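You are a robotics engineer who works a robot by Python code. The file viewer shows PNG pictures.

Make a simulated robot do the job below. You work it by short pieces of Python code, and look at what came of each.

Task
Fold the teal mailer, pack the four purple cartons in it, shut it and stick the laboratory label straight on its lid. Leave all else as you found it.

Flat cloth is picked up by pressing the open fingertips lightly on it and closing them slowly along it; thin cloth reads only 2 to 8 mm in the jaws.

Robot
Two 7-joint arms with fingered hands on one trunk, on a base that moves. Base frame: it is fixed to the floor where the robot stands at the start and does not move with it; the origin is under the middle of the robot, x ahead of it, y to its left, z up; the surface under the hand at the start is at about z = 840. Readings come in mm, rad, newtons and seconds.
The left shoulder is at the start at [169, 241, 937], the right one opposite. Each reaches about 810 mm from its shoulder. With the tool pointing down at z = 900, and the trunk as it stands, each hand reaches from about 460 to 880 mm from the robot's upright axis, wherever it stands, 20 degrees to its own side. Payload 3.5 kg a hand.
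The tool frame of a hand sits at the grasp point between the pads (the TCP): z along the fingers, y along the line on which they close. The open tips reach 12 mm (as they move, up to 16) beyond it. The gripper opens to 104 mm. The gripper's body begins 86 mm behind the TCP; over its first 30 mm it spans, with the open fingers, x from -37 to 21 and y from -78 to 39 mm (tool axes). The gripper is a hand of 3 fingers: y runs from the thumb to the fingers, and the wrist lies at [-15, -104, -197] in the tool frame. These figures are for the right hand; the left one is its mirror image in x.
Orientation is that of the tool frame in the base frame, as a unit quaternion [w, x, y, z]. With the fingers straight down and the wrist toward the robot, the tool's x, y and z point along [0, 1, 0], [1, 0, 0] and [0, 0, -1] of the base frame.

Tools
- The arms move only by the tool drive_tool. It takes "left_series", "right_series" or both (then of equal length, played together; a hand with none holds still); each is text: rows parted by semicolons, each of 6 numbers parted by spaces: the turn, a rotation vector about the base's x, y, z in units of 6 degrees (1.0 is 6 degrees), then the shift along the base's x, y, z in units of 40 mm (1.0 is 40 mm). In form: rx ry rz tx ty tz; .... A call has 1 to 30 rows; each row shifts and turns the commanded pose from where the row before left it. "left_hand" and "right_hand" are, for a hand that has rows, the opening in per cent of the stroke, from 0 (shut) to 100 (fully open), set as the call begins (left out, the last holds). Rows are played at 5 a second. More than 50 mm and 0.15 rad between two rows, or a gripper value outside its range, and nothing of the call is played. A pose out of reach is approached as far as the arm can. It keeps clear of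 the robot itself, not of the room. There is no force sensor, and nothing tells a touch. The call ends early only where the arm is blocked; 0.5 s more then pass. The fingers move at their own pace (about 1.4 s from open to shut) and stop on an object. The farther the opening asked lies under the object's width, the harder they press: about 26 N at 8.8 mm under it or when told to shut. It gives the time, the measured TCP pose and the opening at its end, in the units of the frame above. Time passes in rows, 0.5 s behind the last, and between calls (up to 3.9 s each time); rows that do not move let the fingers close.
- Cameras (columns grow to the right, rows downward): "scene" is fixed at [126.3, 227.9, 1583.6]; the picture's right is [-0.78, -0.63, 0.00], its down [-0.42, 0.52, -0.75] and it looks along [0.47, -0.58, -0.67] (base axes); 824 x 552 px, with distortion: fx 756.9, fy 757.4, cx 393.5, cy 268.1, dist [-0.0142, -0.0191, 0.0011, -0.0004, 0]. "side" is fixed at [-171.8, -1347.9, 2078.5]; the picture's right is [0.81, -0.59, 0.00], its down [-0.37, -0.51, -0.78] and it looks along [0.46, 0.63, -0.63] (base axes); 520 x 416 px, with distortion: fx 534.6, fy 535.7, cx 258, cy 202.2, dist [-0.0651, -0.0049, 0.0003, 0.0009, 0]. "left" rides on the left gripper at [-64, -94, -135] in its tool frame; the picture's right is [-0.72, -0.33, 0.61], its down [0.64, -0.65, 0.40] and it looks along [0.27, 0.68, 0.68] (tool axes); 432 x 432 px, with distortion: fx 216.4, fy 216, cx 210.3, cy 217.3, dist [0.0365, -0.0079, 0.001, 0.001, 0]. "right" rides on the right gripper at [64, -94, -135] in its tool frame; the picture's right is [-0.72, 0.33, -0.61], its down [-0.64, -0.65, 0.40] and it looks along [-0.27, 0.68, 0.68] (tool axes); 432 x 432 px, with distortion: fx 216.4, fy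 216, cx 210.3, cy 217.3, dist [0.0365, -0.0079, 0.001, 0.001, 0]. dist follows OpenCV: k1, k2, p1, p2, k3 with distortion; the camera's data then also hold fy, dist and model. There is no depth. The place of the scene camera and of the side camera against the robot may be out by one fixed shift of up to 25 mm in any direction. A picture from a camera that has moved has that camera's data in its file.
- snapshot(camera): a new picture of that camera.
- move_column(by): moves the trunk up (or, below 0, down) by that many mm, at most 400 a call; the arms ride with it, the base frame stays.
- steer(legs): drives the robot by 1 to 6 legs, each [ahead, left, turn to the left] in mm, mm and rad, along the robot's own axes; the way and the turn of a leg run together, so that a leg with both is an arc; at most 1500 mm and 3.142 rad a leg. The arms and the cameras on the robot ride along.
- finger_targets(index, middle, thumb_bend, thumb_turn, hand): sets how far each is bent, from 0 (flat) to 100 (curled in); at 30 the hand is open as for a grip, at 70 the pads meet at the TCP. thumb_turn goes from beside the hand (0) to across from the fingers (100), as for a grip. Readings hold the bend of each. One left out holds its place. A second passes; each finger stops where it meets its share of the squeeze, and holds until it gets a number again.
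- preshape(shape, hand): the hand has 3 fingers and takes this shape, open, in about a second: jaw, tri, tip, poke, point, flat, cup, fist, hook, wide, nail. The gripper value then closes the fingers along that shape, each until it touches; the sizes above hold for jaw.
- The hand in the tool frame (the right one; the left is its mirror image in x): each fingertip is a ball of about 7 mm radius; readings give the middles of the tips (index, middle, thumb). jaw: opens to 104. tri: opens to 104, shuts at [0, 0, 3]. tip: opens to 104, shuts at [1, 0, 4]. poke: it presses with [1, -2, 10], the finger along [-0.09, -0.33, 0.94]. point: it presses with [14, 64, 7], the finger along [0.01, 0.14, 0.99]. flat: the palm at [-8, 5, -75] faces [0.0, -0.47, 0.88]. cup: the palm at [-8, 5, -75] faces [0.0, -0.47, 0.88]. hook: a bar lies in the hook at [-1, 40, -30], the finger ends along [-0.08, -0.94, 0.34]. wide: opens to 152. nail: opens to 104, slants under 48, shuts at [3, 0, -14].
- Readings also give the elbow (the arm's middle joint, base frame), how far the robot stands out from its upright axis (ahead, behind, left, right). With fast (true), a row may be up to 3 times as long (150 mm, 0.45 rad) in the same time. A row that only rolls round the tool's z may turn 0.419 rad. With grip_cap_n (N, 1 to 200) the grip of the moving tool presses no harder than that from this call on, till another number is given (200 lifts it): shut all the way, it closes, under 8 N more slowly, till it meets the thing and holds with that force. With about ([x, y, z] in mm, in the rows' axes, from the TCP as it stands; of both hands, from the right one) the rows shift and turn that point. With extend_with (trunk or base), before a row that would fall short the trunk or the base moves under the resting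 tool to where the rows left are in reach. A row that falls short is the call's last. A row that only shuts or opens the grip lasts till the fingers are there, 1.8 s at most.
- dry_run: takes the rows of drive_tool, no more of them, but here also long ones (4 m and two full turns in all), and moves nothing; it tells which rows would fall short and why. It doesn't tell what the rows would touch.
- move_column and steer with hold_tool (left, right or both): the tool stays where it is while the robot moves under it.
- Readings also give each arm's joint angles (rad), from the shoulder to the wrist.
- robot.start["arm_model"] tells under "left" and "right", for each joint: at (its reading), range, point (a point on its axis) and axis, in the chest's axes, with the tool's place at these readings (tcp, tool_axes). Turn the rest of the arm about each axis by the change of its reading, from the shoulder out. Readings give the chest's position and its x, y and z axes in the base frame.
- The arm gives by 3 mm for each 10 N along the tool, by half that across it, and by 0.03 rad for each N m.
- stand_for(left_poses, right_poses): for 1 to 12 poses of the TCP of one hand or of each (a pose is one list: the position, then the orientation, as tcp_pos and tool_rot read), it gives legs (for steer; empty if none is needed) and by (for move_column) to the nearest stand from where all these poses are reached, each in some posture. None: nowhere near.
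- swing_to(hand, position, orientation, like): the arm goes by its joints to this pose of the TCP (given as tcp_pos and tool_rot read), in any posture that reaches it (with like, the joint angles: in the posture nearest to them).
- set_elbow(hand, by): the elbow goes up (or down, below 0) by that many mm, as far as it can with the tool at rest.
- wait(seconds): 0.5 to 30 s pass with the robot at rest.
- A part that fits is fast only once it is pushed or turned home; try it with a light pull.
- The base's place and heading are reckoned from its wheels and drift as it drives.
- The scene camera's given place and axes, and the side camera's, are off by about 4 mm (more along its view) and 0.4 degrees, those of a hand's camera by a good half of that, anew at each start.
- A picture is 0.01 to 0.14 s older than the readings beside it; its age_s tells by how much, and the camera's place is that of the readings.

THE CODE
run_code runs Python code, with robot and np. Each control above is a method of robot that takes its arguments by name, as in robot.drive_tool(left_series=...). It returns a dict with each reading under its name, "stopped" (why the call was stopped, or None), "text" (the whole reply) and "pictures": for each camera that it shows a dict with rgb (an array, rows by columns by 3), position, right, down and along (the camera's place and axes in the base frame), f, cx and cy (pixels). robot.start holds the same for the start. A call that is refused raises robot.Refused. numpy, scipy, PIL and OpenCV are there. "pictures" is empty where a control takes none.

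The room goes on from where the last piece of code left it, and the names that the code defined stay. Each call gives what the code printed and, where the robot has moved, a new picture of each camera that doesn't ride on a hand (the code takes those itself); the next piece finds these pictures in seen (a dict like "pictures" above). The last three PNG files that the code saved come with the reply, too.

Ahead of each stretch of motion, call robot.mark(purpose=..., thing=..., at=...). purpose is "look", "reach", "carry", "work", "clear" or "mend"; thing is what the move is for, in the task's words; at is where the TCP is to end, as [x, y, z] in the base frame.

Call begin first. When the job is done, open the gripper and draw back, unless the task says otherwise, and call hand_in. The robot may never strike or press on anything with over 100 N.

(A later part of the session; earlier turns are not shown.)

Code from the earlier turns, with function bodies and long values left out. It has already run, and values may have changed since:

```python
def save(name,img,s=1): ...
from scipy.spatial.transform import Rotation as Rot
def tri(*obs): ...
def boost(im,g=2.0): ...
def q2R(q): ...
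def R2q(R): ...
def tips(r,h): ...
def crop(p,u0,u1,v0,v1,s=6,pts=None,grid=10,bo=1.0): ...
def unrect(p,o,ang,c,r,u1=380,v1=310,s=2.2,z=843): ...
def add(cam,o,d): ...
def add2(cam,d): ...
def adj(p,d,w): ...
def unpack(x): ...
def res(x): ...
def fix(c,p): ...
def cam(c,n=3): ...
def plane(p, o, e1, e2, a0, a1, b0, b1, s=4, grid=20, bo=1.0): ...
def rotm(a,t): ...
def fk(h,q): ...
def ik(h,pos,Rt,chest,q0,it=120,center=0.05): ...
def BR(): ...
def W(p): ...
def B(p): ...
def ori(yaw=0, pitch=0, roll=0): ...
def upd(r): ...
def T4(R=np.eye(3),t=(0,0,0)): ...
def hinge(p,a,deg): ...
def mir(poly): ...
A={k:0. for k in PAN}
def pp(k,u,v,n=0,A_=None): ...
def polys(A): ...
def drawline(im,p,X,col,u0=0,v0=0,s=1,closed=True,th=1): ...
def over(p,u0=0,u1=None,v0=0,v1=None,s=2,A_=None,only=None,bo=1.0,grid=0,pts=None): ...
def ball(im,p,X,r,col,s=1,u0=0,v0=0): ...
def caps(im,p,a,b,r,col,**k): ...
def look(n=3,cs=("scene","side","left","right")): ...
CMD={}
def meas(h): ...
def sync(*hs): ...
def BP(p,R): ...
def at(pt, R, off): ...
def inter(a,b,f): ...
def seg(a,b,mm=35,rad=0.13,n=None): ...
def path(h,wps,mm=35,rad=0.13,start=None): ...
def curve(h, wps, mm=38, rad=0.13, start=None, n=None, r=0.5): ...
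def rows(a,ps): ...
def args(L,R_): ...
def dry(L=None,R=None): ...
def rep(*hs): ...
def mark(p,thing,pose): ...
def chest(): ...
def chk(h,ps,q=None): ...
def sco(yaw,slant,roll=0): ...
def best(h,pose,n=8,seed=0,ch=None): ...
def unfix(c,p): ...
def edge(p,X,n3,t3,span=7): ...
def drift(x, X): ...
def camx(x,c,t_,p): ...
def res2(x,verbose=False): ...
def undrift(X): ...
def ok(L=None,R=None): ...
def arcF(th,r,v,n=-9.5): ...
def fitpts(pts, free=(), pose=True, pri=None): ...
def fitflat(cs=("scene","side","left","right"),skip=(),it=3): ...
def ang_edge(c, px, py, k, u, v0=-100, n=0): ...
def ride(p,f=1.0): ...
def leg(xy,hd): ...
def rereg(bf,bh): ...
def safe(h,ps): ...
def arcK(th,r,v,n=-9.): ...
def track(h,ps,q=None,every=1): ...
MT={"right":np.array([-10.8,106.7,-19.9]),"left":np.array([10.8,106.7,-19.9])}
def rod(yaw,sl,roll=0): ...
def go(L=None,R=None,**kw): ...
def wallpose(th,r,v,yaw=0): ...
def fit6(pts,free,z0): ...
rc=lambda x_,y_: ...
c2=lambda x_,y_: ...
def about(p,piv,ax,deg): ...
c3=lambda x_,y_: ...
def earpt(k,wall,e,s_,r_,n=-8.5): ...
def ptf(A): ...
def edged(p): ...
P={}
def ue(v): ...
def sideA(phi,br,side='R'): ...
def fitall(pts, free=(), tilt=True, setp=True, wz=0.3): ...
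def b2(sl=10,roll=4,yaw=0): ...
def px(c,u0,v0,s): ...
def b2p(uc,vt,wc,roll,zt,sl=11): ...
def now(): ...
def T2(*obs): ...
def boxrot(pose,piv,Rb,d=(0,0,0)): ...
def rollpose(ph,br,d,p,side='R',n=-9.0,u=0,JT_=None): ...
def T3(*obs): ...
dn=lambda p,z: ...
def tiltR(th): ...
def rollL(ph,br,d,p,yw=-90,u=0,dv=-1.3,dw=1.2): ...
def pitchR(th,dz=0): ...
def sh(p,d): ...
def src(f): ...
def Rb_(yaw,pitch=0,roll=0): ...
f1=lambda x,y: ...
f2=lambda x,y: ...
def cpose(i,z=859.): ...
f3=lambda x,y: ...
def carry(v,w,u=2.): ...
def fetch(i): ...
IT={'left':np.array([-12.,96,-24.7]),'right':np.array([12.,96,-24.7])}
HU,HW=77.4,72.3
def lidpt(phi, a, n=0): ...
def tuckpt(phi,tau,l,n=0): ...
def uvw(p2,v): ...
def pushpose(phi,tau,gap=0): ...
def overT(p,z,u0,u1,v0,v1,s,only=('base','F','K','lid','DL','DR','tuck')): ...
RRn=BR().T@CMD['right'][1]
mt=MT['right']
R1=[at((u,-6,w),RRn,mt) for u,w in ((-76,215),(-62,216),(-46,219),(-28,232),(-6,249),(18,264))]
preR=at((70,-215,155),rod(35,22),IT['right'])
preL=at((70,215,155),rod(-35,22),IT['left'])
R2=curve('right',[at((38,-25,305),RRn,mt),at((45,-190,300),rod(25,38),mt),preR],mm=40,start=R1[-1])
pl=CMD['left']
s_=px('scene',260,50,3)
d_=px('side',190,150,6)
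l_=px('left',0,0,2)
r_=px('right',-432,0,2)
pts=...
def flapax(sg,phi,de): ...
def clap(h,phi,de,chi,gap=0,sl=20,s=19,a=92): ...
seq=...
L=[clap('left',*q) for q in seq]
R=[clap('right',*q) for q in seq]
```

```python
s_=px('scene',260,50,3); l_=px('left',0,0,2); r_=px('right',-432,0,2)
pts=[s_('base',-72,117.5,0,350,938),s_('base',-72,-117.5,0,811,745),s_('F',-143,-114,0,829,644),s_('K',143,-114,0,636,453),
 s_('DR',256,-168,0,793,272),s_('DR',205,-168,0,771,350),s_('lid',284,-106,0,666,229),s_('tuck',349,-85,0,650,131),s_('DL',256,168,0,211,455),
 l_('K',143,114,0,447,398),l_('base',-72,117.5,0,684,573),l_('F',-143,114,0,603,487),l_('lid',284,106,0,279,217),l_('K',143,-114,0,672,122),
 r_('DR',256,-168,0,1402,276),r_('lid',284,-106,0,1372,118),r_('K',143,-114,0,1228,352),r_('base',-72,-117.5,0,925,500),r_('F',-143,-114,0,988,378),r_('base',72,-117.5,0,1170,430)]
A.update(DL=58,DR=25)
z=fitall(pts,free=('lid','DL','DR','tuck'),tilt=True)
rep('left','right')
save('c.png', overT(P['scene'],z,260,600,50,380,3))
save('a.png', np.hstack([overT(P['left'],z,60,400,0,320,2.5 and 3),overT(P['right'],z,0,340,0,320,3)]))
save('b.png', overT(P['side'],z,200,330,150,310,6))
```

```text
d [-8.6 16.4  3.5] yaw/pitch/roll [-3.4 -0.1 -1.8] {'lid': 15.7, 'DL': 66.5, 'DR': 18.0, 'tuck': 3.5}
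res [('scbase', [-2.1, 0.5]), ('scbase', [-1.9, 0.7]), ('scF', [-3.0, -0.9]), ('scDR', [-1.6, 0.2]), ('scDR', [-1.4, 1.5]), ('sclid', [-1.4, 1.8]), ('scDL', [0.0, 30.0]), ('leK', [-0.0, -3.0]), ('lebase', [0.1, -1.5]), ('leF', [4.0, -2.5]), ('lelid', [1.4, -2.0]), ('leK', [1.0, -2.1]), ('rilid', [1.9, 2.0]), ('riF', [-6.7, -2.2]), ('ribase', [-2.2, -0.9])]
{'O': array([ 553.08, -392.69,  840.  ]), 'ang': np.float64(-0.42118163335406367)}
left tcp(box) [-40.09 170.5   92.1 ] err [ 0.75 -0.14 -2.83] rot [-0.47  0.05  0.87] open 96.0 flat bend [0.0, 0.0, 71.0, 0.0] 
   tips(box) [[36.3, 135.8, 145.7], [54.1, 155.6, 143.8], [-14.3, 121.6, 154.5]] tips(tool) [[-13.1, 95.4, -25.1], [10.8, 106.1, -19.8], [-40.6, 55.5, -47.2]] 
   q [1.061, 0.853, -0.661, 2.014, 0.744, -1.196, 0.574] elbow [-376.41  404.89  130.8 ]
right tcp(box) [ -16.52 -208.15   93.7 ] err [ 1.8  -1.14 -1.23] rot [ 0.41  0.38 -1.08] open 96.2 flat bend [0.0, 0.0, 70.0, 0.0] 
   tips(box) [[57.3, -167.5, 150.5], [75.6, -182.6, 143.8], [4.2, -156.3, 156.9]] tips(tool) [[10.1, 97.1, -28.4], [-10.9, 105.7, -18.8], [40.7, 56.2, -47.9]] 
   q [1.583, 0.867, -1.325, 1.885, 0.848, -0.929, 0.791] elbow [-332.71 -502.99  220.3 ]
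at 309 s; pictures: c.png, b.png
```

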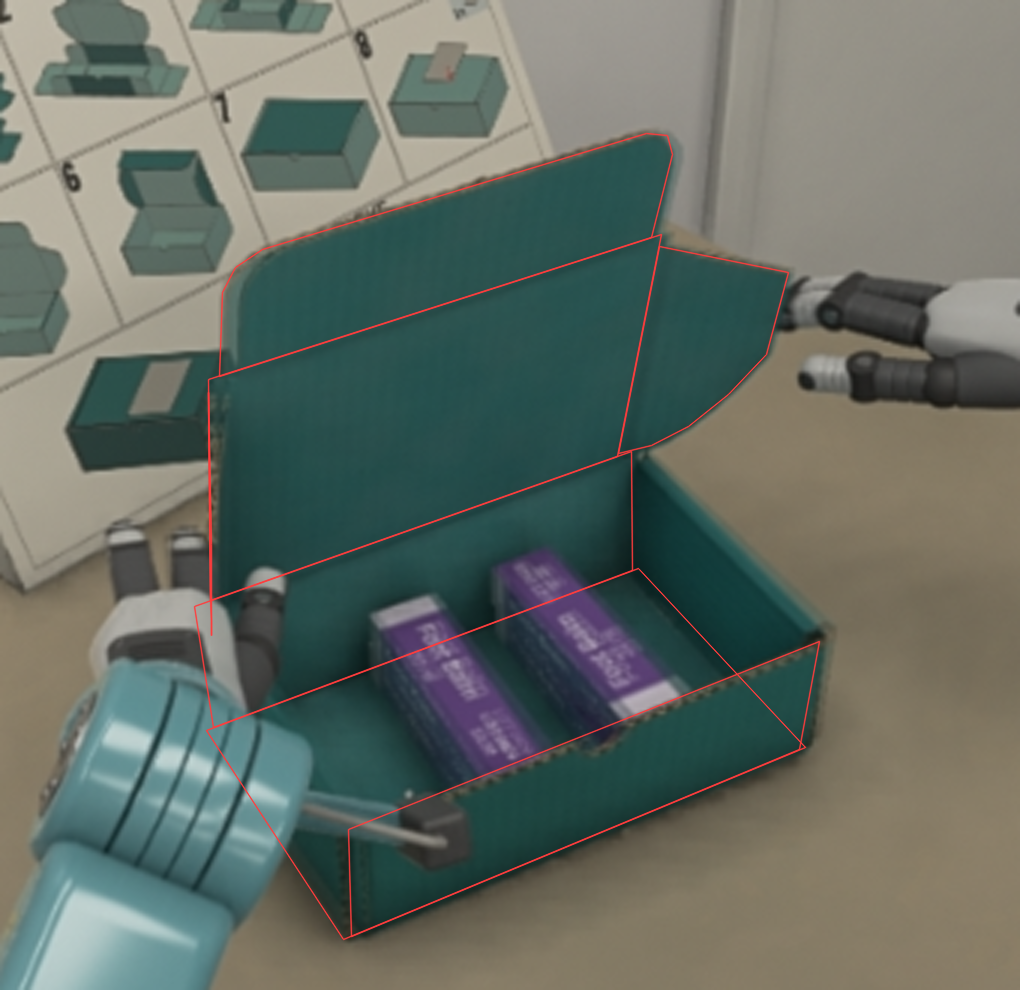

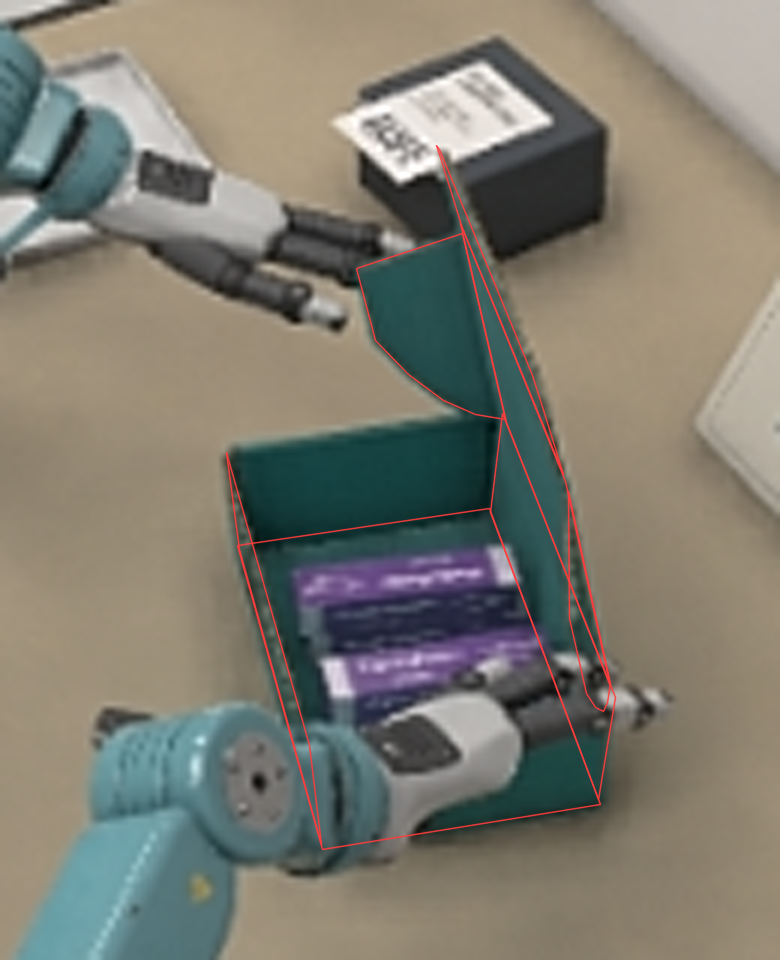

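```python
def dcl(h,q0,q1,**k): return clap(h,*q1,**k)[0]-clap(h,*q0,**k)[0]
pl,pr=CMD['left'],CMD['right']
dl=[70,74,77,78,78,78,78,78]; dr=[18,21,28,38,49,60,70,77]
L=[(pl[0]+dcl('left',(79,66.5,16.6),(79,d,16.6),s=30,a=86)+BR()@np.array([0,-min(3,i+1),0]),pl[1]) for i,d in enumerate(dl)]
R=[(pr[0]+dcl('right',(79,18,23.4),(79,d,23.4),s=17,a=90),pr[1]) for d in dr]
for a_,b_ in zip(L,R): print(B(a_[0]+a_[1]@IT['left']).round(1),B(b_[0]+b_[1]@IT['right']).round(1))
go(L,R)
look(3)
A.update(DL=77,DR=77)
save('c.png', over(P['scene'],260,600,50,380,s=3))
save('a.png', np.hstack([over(P['left'],s=2),over(P['right'],s=2)]))
save('b.png', over(P['side'],200,330,150,310,s=6))
```

```text
[ 34.5 130.7 147.8] [  53.7 -162.8  148.1]
[ 33.7 127.2 147.6] [  50.7 -161.7  147.5]
[ 33.1 124.5 147.5] [  43.9 -158.5  146.2]
[ 32.9 123.9 147.5] [  35.  -152.7  144.5]
[ 32.9 123.9 147.5] [  26.6 -144.5  142.8]
[ 32.9 123.9 147.5] [  19.8 -134.8  141.5]
[ 32.9 123.9 147.5] [  16.  -127.   140.8]
[ 32.9 123.9 147.5] [  14.1 -121.7  140.4]
t 310.7 ["left joints allow a turn about the tool's z of: [3.316, -1.047]", "right joints allow a turn about the tool's z of: [2.269, -3.491]"]
left tcp(box) [-41.98 159.8   93.  ] err [ 1.86  0.54 -1.34] rot [-0.05  0.15  0.77] open 96.0 flat bend [1.0, 0.0, 71.0, 0.0] 
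   tips(box) [[35.7, 126.7, 144.1], [52.3, 144.4, 144.4], [-16.1, 110.4, 155.0]] tips(tool) [[-10.7, 95.4, -22.9], [10.8, 106.1, -19.8], [-40.6, 55.5, -47.2]] 
   q [1.077, 0.824, -0.679, 2.026, 0.716, -1.234, 0.597] elbow [-368.53  400.75  129.7 ]
right tcp(box) [ -57.41 -167.52   86.5 ] err [ 0.51 -1.54 -0.73] rot [ 0.53 -0.11 -0.52] open 0.0 flat bend [0.0, 0.0, 70.0, 0.0] 
   tips(box) [[13.6, -124.9, 136.8], [34.0, -141.2, 137.5], [-37.8, -115.6, 149.9]] tips(tool) [[12.0, 93.6, -21.9], [-10.9, 105.7, -18.8], [40.7, 56.2, -47.9]] 
   q [1.539, 0.824, -1.318, 2.053, 0.702, -1.058, 0.96] elbow [-326.26 -491.22  208.7 ]
at 313 s; pictures: scene, side, c.png, a.png, b.png
```

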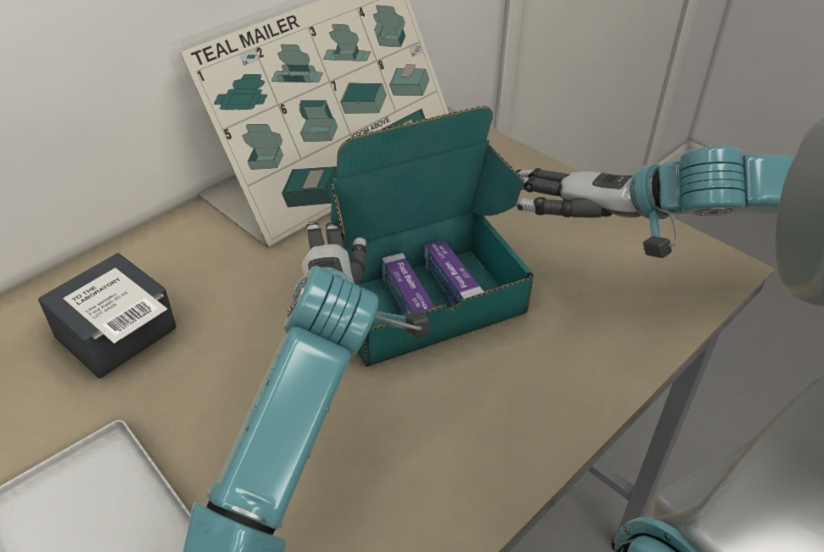

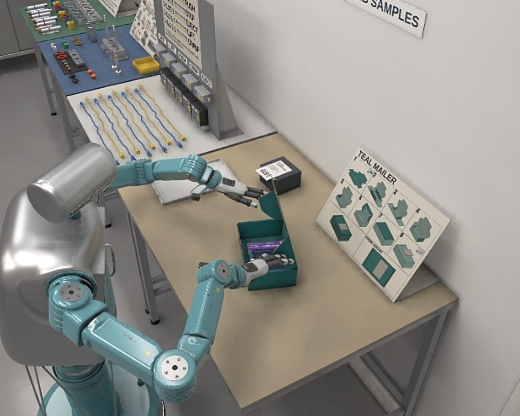

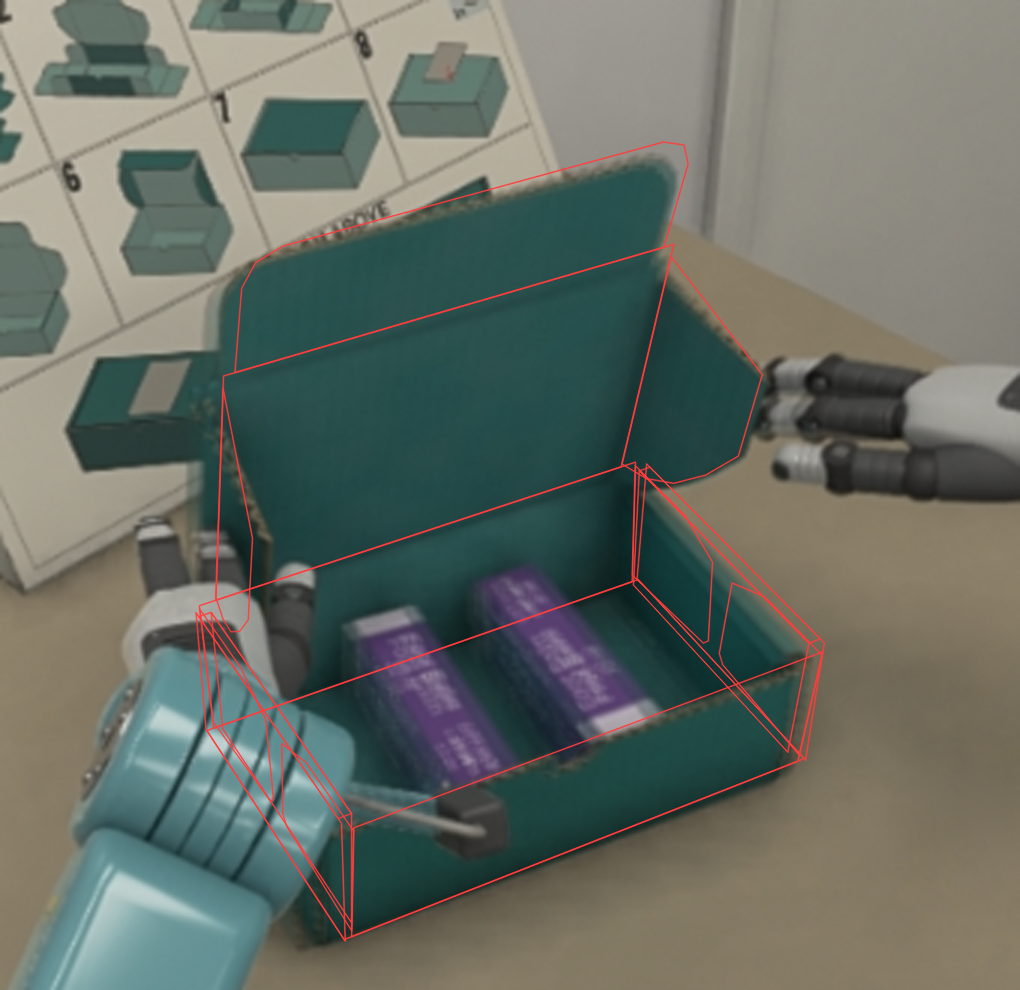

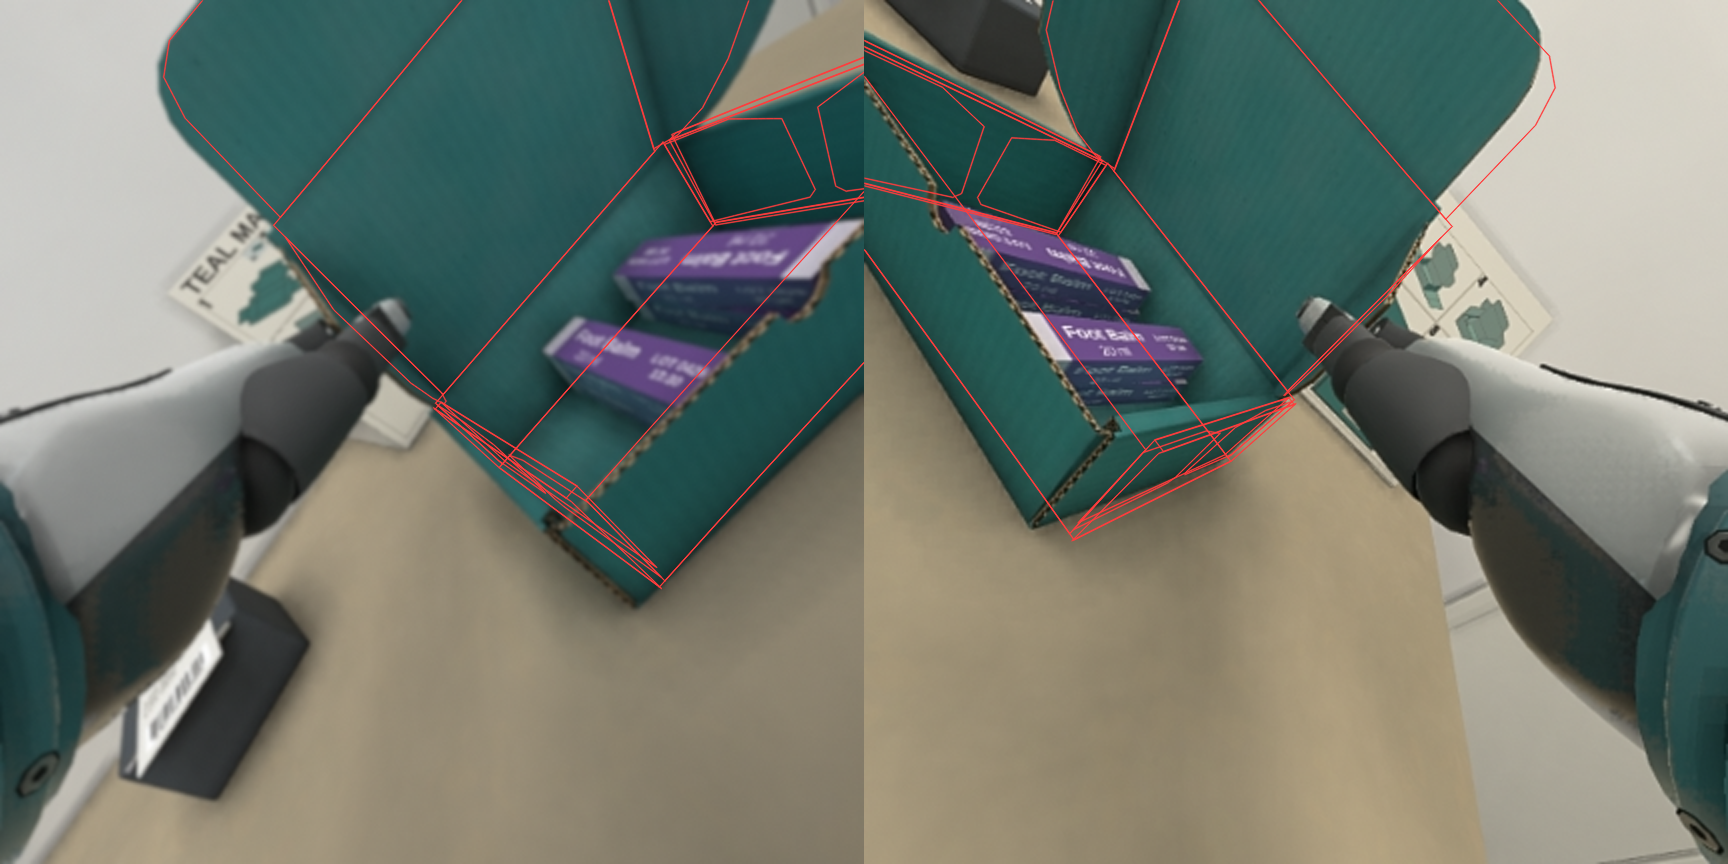

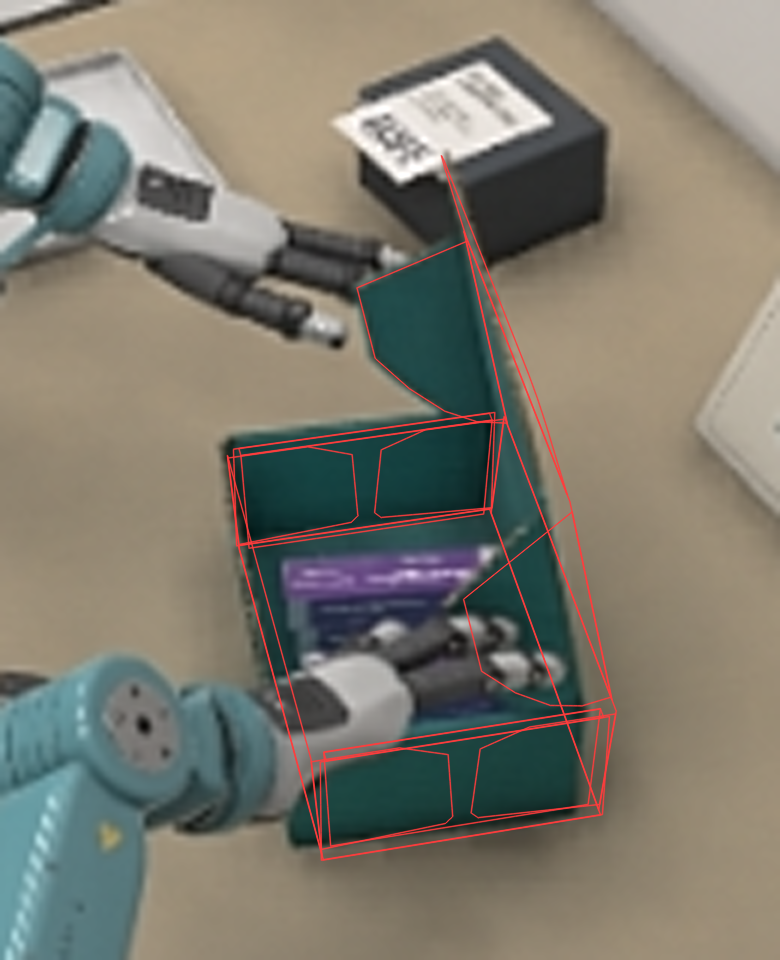

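```python
look(2)
save('c.png', crop(P['scene'],300,560,90,380,s=4,grid=0))
save('a.png', np.hstack([crop(P['left'],60,400,0,340,s=3,grid=0),crop(P['right'],30,370,0,340,s=3,grid=0)]))
save('b.png', crop(P['side'],210,320,160,310,s=7,grid=0))
```

```text
at 313 s; pictures: c.png, b.png
```

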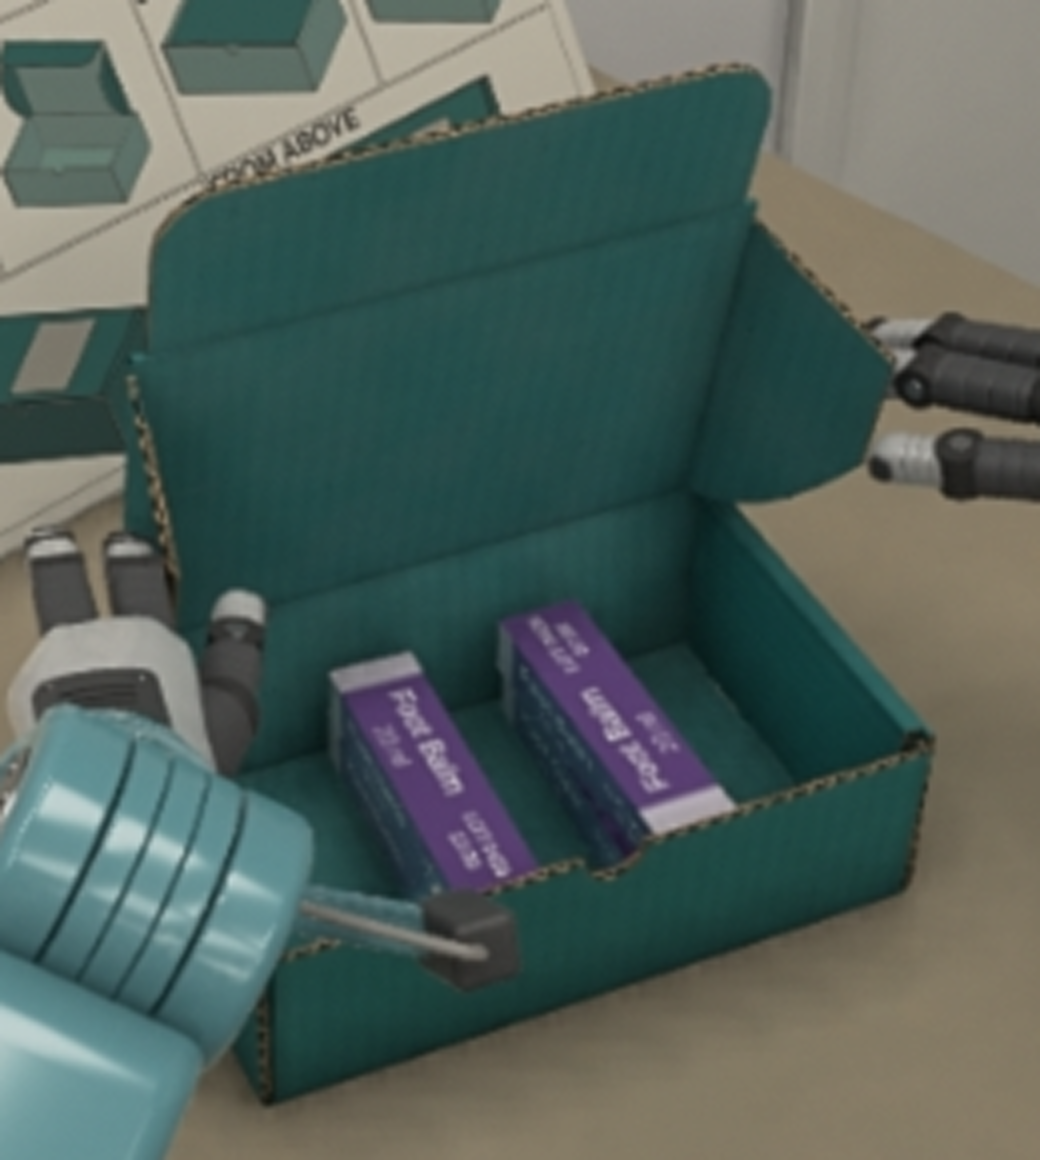

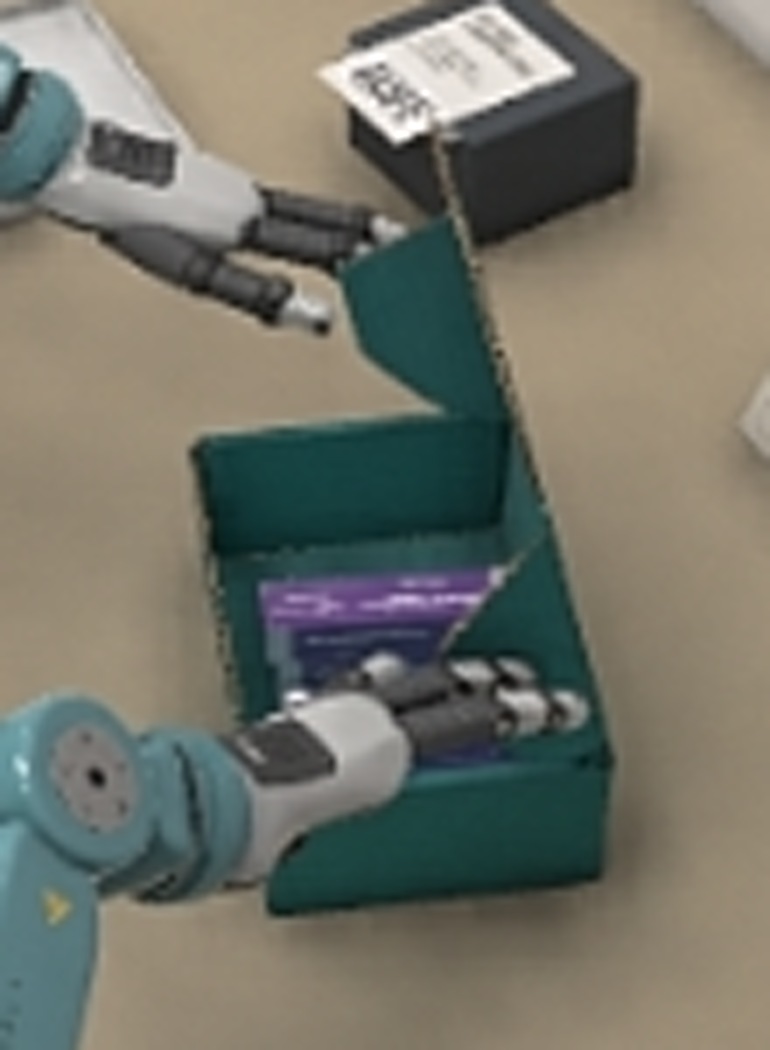

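```python
upd(robot.wait(seconds=0.5)); rep('left','right')
look(2)
save('c.png', crop(P['scene'],300,560,90,380,s=4,grid=0))
save('a.png', crop(P['left'],60,432,0,340,s=3,grid=0))
save('b.png', crop(P['right'],0,370,0,340,s=3,grid=0))
```

```text
left tcp(box) [-43.21 157.16  93.7 ] err [ 0.63 -2.09 -0.64] rot [-0.04 -0.12  0.32] open 0.0 flat bend [0.0, 0.0, 71.0, 0.0] 
   tips(box) [[33.5, 123.3, 147.6], [50.7, 141.0, 145.5], [-18.1, 107.5, 155.8]] tips(tool) [[-11.0, 95.8, -25.3], [10.8, 106.1, -19.8], [-40.6, 55.5, -47.2]] 
   q [1.073, 0.826, -0.679, 2.03, 0.717, -1.225, 0.59] elbow [-370.34  401.36  130.6 ]
right tcp(box) [ -55.97 -167.31   87.2 ] err [ 1.95 -1.34 -0.03] rot [ 0.11  0.16 -0.32] open 0.0 flat bend [1.0, 0.0, 70.0, 0.0] 
   tips(box) [[15.5, -123.4, 137.9], [35.6, -140.3, 137.5], [-36.2, -114.8, 150.2]] tips(tool) [[12.5, 94.5, -22.7], [-10.9, 105.7, -18.8], [40.7, 56.2, -47.9]] 
   q [1.541, 0.82, -1.319, 2.047, 0.71, -1.058, 0.951] elbow [-325.58 -488.84  209.4 ]
at 313 s; pictures: scene, side, c.png, a.png, b.png
```

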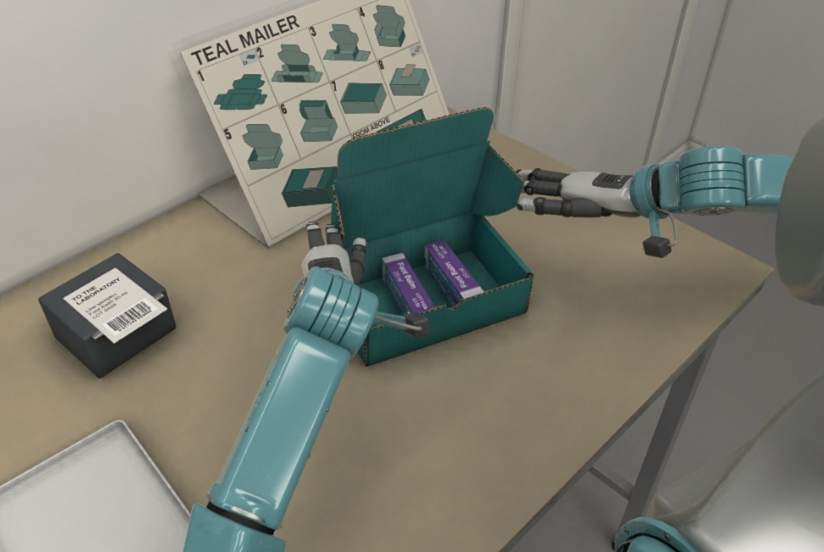

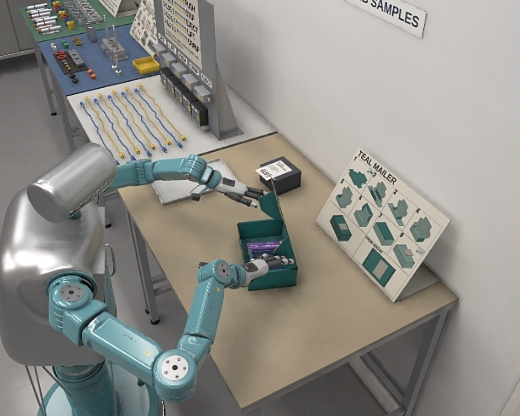

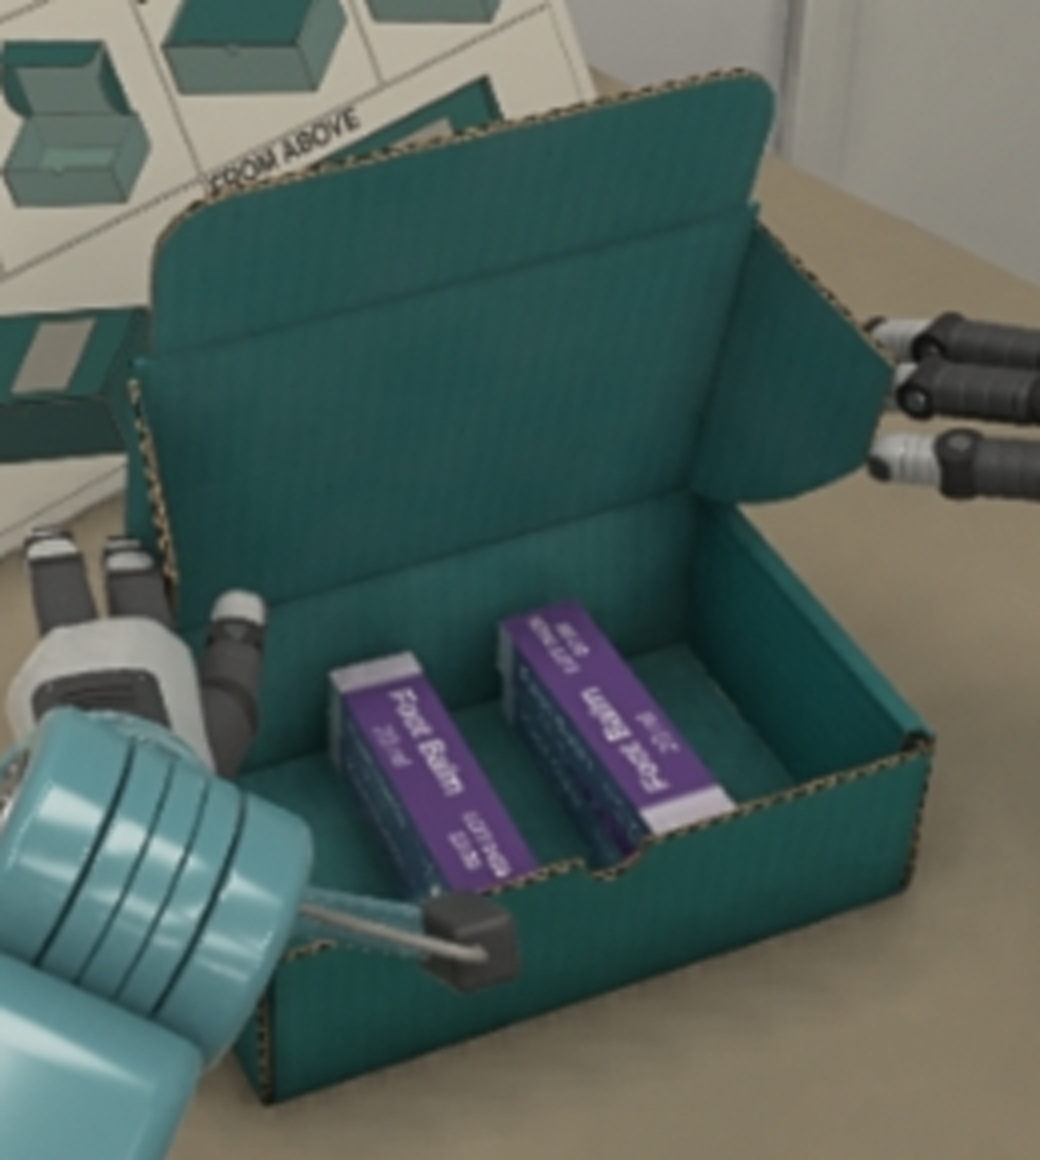

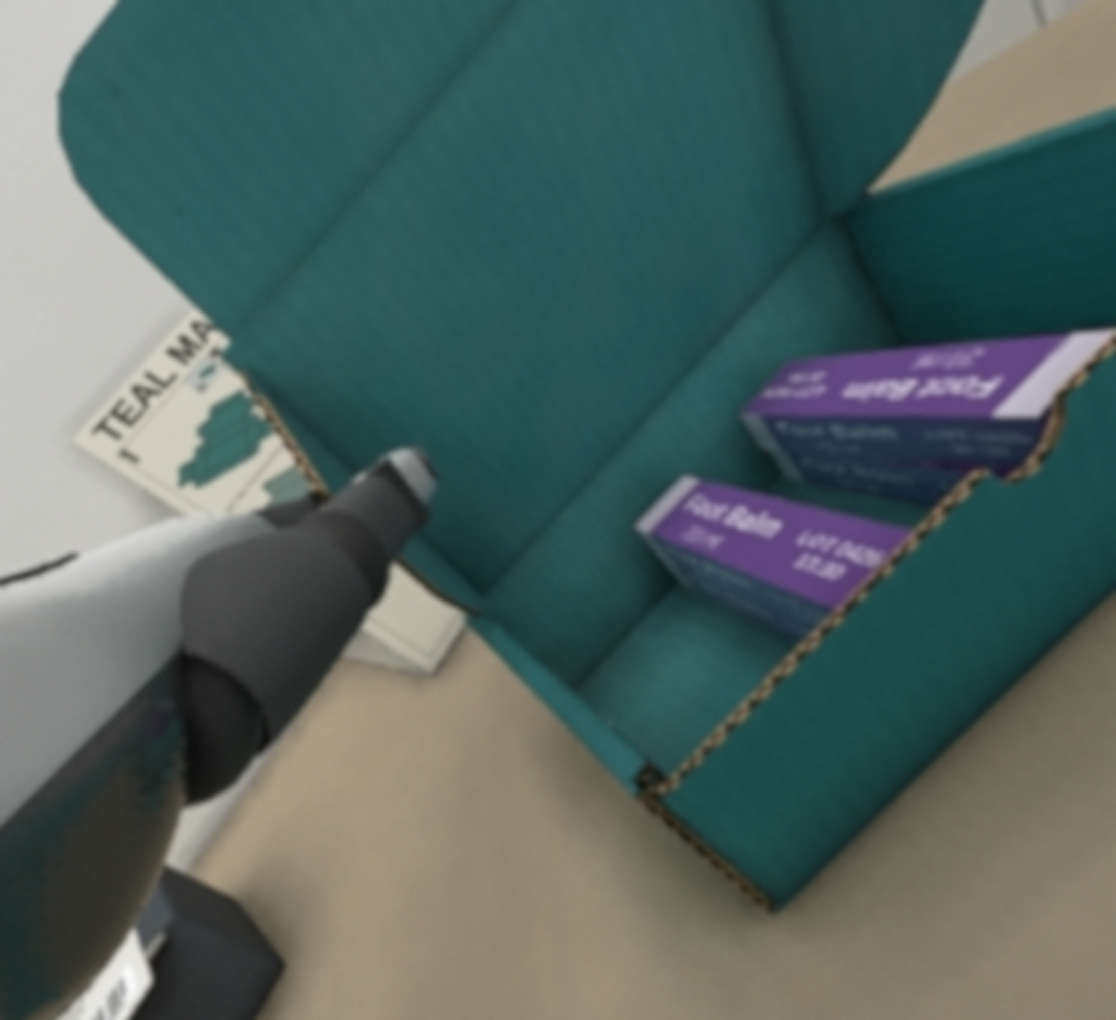

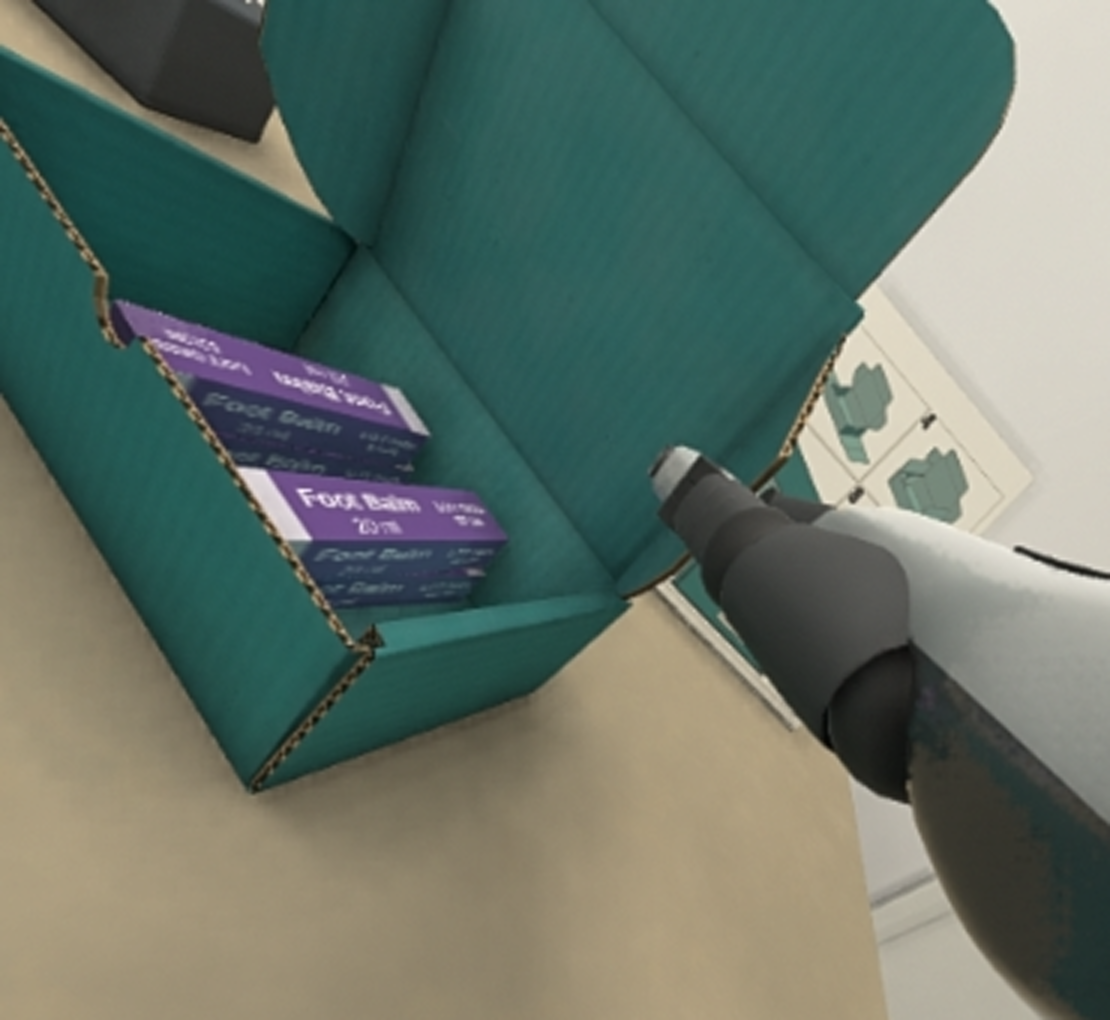

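```python
s_=px('scene',300,90,4); l_=px('left',60,0,3); r_=px('right',0,0,3)
pts=[s_('base',-72,117.5,0,266,1102),s_('base',-72,-117.5,0,908,888),s_('F',-143,-114,0,928,743),s_('K',143,-114,0,708,487),
 s_('DR',256,-168,0,895,366),s_('DR',205,-168,0,868,457),s_('lid',284,-106,0,757,205),s_('lid',284,106,0,140,361),s_('tuck',349,-85,0,738,70),s_('DL',256,168,0,176,590),
 l_('K',143,114,0,470,613),l_('base',-72,117.5,0,776,909),l_('F',-143,114,0,655,801),l_('lid',284,106,0,226,350),l_('K',143,-114,0,846,208),l_('DL',256,168,0,326,498),
 r_('DR',256,-168,0,785,457),r_('lid',284,-106,0,862,310),r_('K',143,-114,0,628,599),r_('base',-72,-117.5,0,252,791),r_('F',-143,-114,0,366,652),r_('base',72,-117.5,0,530,692),r_('DL',205,168,0,262,45),r_('K',143,114,0,362,240)]
A.update(DL=77,DR=77)
z=fitall(pts,free=('lid','DL','DR','tuck'),tilt=True)
rep('left','right')
Rt=Rot.from_euler("ZYX",[0,z[4],z[5]],degrees=True).as_matrix()
for k,u,v in (('base',-72,117),('base',72,117),('base',-72,-117),('base',72,-117),('DL',256,168),('DL',205,168),('DR',256,-168),('DR',205,-168)): print(k,u,v,(Rt@pp(k,u,v)+[0,0,z[2]]).round(1))
def flapco(h,z):
    sg=1 if h=='left' else -1; Rt=Rot.from_euler("ZYX",[0,z[4],z[5]],degrees=True).as_matrix()
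    o,ea,eb,no=flapax(sg,180-A['K']-A['lid'],A['DL' if sg>0 else 'DR'])
    pm,Rm=meas(h)
    for nm,off in (('index',IT[h]),('middle',MT[h]),('thumb',np.array([-sg*40.6,55.8,-47.5]))):
        t=Rt.T@(B(pm+Rm@off)-[0,0,z[2]])-o; print(h,nm,'a,b,n',np.round([t@ea,t@eb,t@no],1))
    d=Rt.T@BR().T@Rm@np.array([0,.788,.616]); print('  dir',np.round([d@ea,d@eb,d@no],2))
flapco('left',z); flapco('right',z)
```

```text
d [-7.1  7.5  0.4] yaw/pitch/roll [-3.8  0.5 -0.3] {'lid': 19.3, 'DL': 80.7, 'DR': 61.9, 'tuck': 0.9}
res [('scK', [-1.8, -2.1]), ('scDR', [-1.3, 2.3]), ('sclid', [-2.3, 0.9]), ('scDL', [-1.8, -1.1]), ('leF', [1.3, -5.3]), ('leK', [-3.0, -0.8]), ('leDL', [0.2, -2.1]), ('riF', [-4.0, -3.8]), ('riDL', [-2.2, -0.0])]
{'O': array([ 549.62, -382.97,  840.  ]), 'ang': np.float64(-0.4872713599572169)}
left tcp(box) [-45.89 147.    93.7 ] err [ 0.77 -2.04 -0.64] rot [-0.04 -0.13  0.32] open 0.0 flat bend [0.0, 0.0, 71.0, 0.0] 
   tips(box) [[32.9, 118.3, 147.6], [48.9, 137.1, 145.5], [-17.5, 99.1, 155.8]] tips(tool) [[-11.0, 95.8, -25.3], [10.8, 106.1, -19.8], [-40.6, 55.5, -47.2]] 
   q [1.073, 0.826, -0.679, 2.03, 0.717, -1.225, 0.59] elbow [-388.43  369.06  130.6 ]
right tcp(box) [ -37.19 -177.61   87.2 ] err [ 2.03 -1.2  -0.03] rot [ 0.1   0.17 -0.32] open 0.0 flat bend [1.0, 0.0, 70.0, 0.0] 
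   tips(box) [[31.2, -129.1, 137.9], [52.4, -144.6, 137.5], [-20.9, -123.9, 150.2]] tips(tool) [[12.5, 94.5, -22.7], [-10.9, 105.7, -18.8], [40.7, 56.2, -47.9]] 
   q [1.541, 0.82, -1.319, 2.047, 0.71, -1.058, 0.951] elbow [-284.97 -516.24  209.4 ]
base -72 117 [-72.  117.    1.9]
base 72 117 [ 72.  117.    0.6]
base -72 -117 [ -72.  -117.     3.1]
base 72 -117 [  72.  -117.     1.8]
DL 256 168 [ -9.3 116.9 165.6]
DL 205 168 [  3.4 116.6 116.2]
DR 256 -168 [  -3.  -134.3  168.5]
DR 205 -168 [   9.7 -134.6  119.1]
left index a,b,n [84.5 26.1  6.3]
left middle a,b,n [79.3 14.  28.3]
left thumb a,b,n [105.8  69.1 -19.1]
  dir [-0.56 -0.83 -0.07]
right index a,b,n [76.9 35.6  8.1]
right middle a,b,n [70.4 25.3 30.6]
right thumb a,b,n [ 99.3  76.7 -19.5]
  dir [-0.54 -0.84 -0.03]
at 313 s; pictures: none, as the robot has not moved
```

```python
AB={'left':(84.5,26.),'right':(77,35.6)}
def hold(h,phi,de,chi,n=8.,sl=20):
    sg=1 if h=='left' else -1; o,ea,eb,no=flapax(sg,phi,de)
    return at(o+AB[h][0]*ea+AB[h][1]*eb+n*no,rod(-sg*chi,sl),IT[h])
for h,q in (('left',(75.1,80.7,12.8)),('right',(75.1,62,27.2))):
    p=hold(h,*q); print(h,B(p[0]).round(1),B(CMD[h][0]).round(1),np.degrees(Rot.from_matrix(p[1]@CMD[h][1].T).magnitude()).round(1))
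N=6; L=[];R=[]
e={h:CMD[h][0]-hold(h,*q)[0] for h,q in (('left',(75.1,80.7,12.8)),('right',(75.1,62,27.2)))}
for i in range(1,N+1):
    f=i/N
    for h,out,d0,c0 in (('left',L,80.7,12.8),('right',R,62,27.2)):
        p=hold(h,75.1+2*f,d0+(90-d0)*f,c0+(1.5-c0)*f,n=8-2*f); out.append((p[0]+e[h]*(1-.5*f),p[1]))
for a_,b_ in zip(L,R): print(B(a_[0]+a_[1]@IT['left']).round(1),B(b_[0]+b_[1]@IT['right']).round(1))
track('left',L,every=3); track('right',R,every=3)
mark('work',"mailer's dust flaps",L[-1])
go(L,R)
look(1); look(1)
A.update(DL=90,DR=90,lid=94.4-77)
save('c.png', over(P['scene'],300,560,90,380,s=4))
save('a.png', over(P['left'],60,432,0,340,s=3))
save('b.png', over(P['right'],0,370,0,340,s=3))
```

```text
left [-46.8 148.3  94.5] [-46.7 149.   94.3] 0.0
right [ -38.1 -178.7   86.4] [ -39.2 -176.4   87.2] 0.0
[ 32.4 117.7 147.7] [  28.3 -125.   140.1]
[ 32.5 116.7 147.9] [  27.1 -122.4  139.9]
[ 32.6 115.6 148.1] [  26.2 -119.7  139.7]
[ 32.8 114.5 148.3] [  25.5 -116.8  139.7]
[ 33.  113.4 148.5] [  25.1 -113.9  139.7]
[ 33.3 112.4 148.8] [  24.9 -110.9  139.8]
0 0 0.00 mg0.47 [ 1.1   0.83 -0.71  2.04  0.7  -1.25  0.64] el [-386.  368.  135.] wr [-202.  191.  250.]
3 0 0.00 mg0.44 [ 1.18  0.81 -0.84  2.08  0.6  -1.33  0.83] el [-374.  364.  146.] wr [-208.  164.  250.]
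5 0 0.00 mg0.43 [ 1.25  0.8  -0.93  2.09  0.55 -1.39  0.94] el [-363.  359.  155.] wr [-210.  146.  251.]
0 0 0.00 mg0.44 [ 1.53  0.77 -1.31  2.08  0.64 -1.17  1.05] el [-276. -507.  203.] wr [-186. -245.  242.]
3 0 0.00 mg0.43 [ 1.56  0.59 -1.36  2.09  0.5  -1.49  1.32] el [-249. -460.  202.] wr [-210. -186.  242.]
5 0 0.00 mg0.35 [ 1.64  0.46 -1.45  2.03  0.5  -1.65  1.5 ] el [-232. -423.  216.] wr [-218. -144.  242.]
t 314.8 ["left joints allow a turn about the tool's z of: [3.665, -0.698]", "right joints allow a turn about the tool's z of: [1.571, -4.014]"]
left tcp(box) [-49.14 125.58  93.7 ] err [ 0.92 -0.96 -1.91] rot [-0.12 -0.09  0.47] open 95.9 flat bend [1.0, 0.0, 71.0, 0.0] 
   tips(box) [[34.3, 113.2, 146.6], [45.8, 134.8, 145.4], [-11.8, 84.4, 155.9]] tips(tool) [[-11.0, 95.9, -24.3], [10.8, 106.1, -19.8], [-40.6, 55.5, -47.2]] 
   q [1.114, 0.705, -0.754, 2.089, 0.483, -1.457, 0.833] elbow [-361.64  339.    121.6 ]
right tcp(box) [ -57.42 -125.75   84.9 ] err [ 0.96 -0.71 -1.75] rot [ 0.36  0.21 -0.16] open 0.0 flat bend [0.0, 0.0, 70.0, 0.0] 
   tips(box) [[26.9, -111.8, 138.0], [37.7, -134.8, 135.0], [-19.5, -84.6, 147.9]] tips(tool) [[12.3, 96.8, -24.6], [-10.9, 105.7, -18.8], [40.7, 56.2, -47.9]] 
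   q [1.553, 0.454, -1.368, 2.032, 0.449, -1.684, 1.44] elbow [-237.29 -421.26  194.  ]
at 315 s; pictures: scene, side, c.png, a.png, b.png
```

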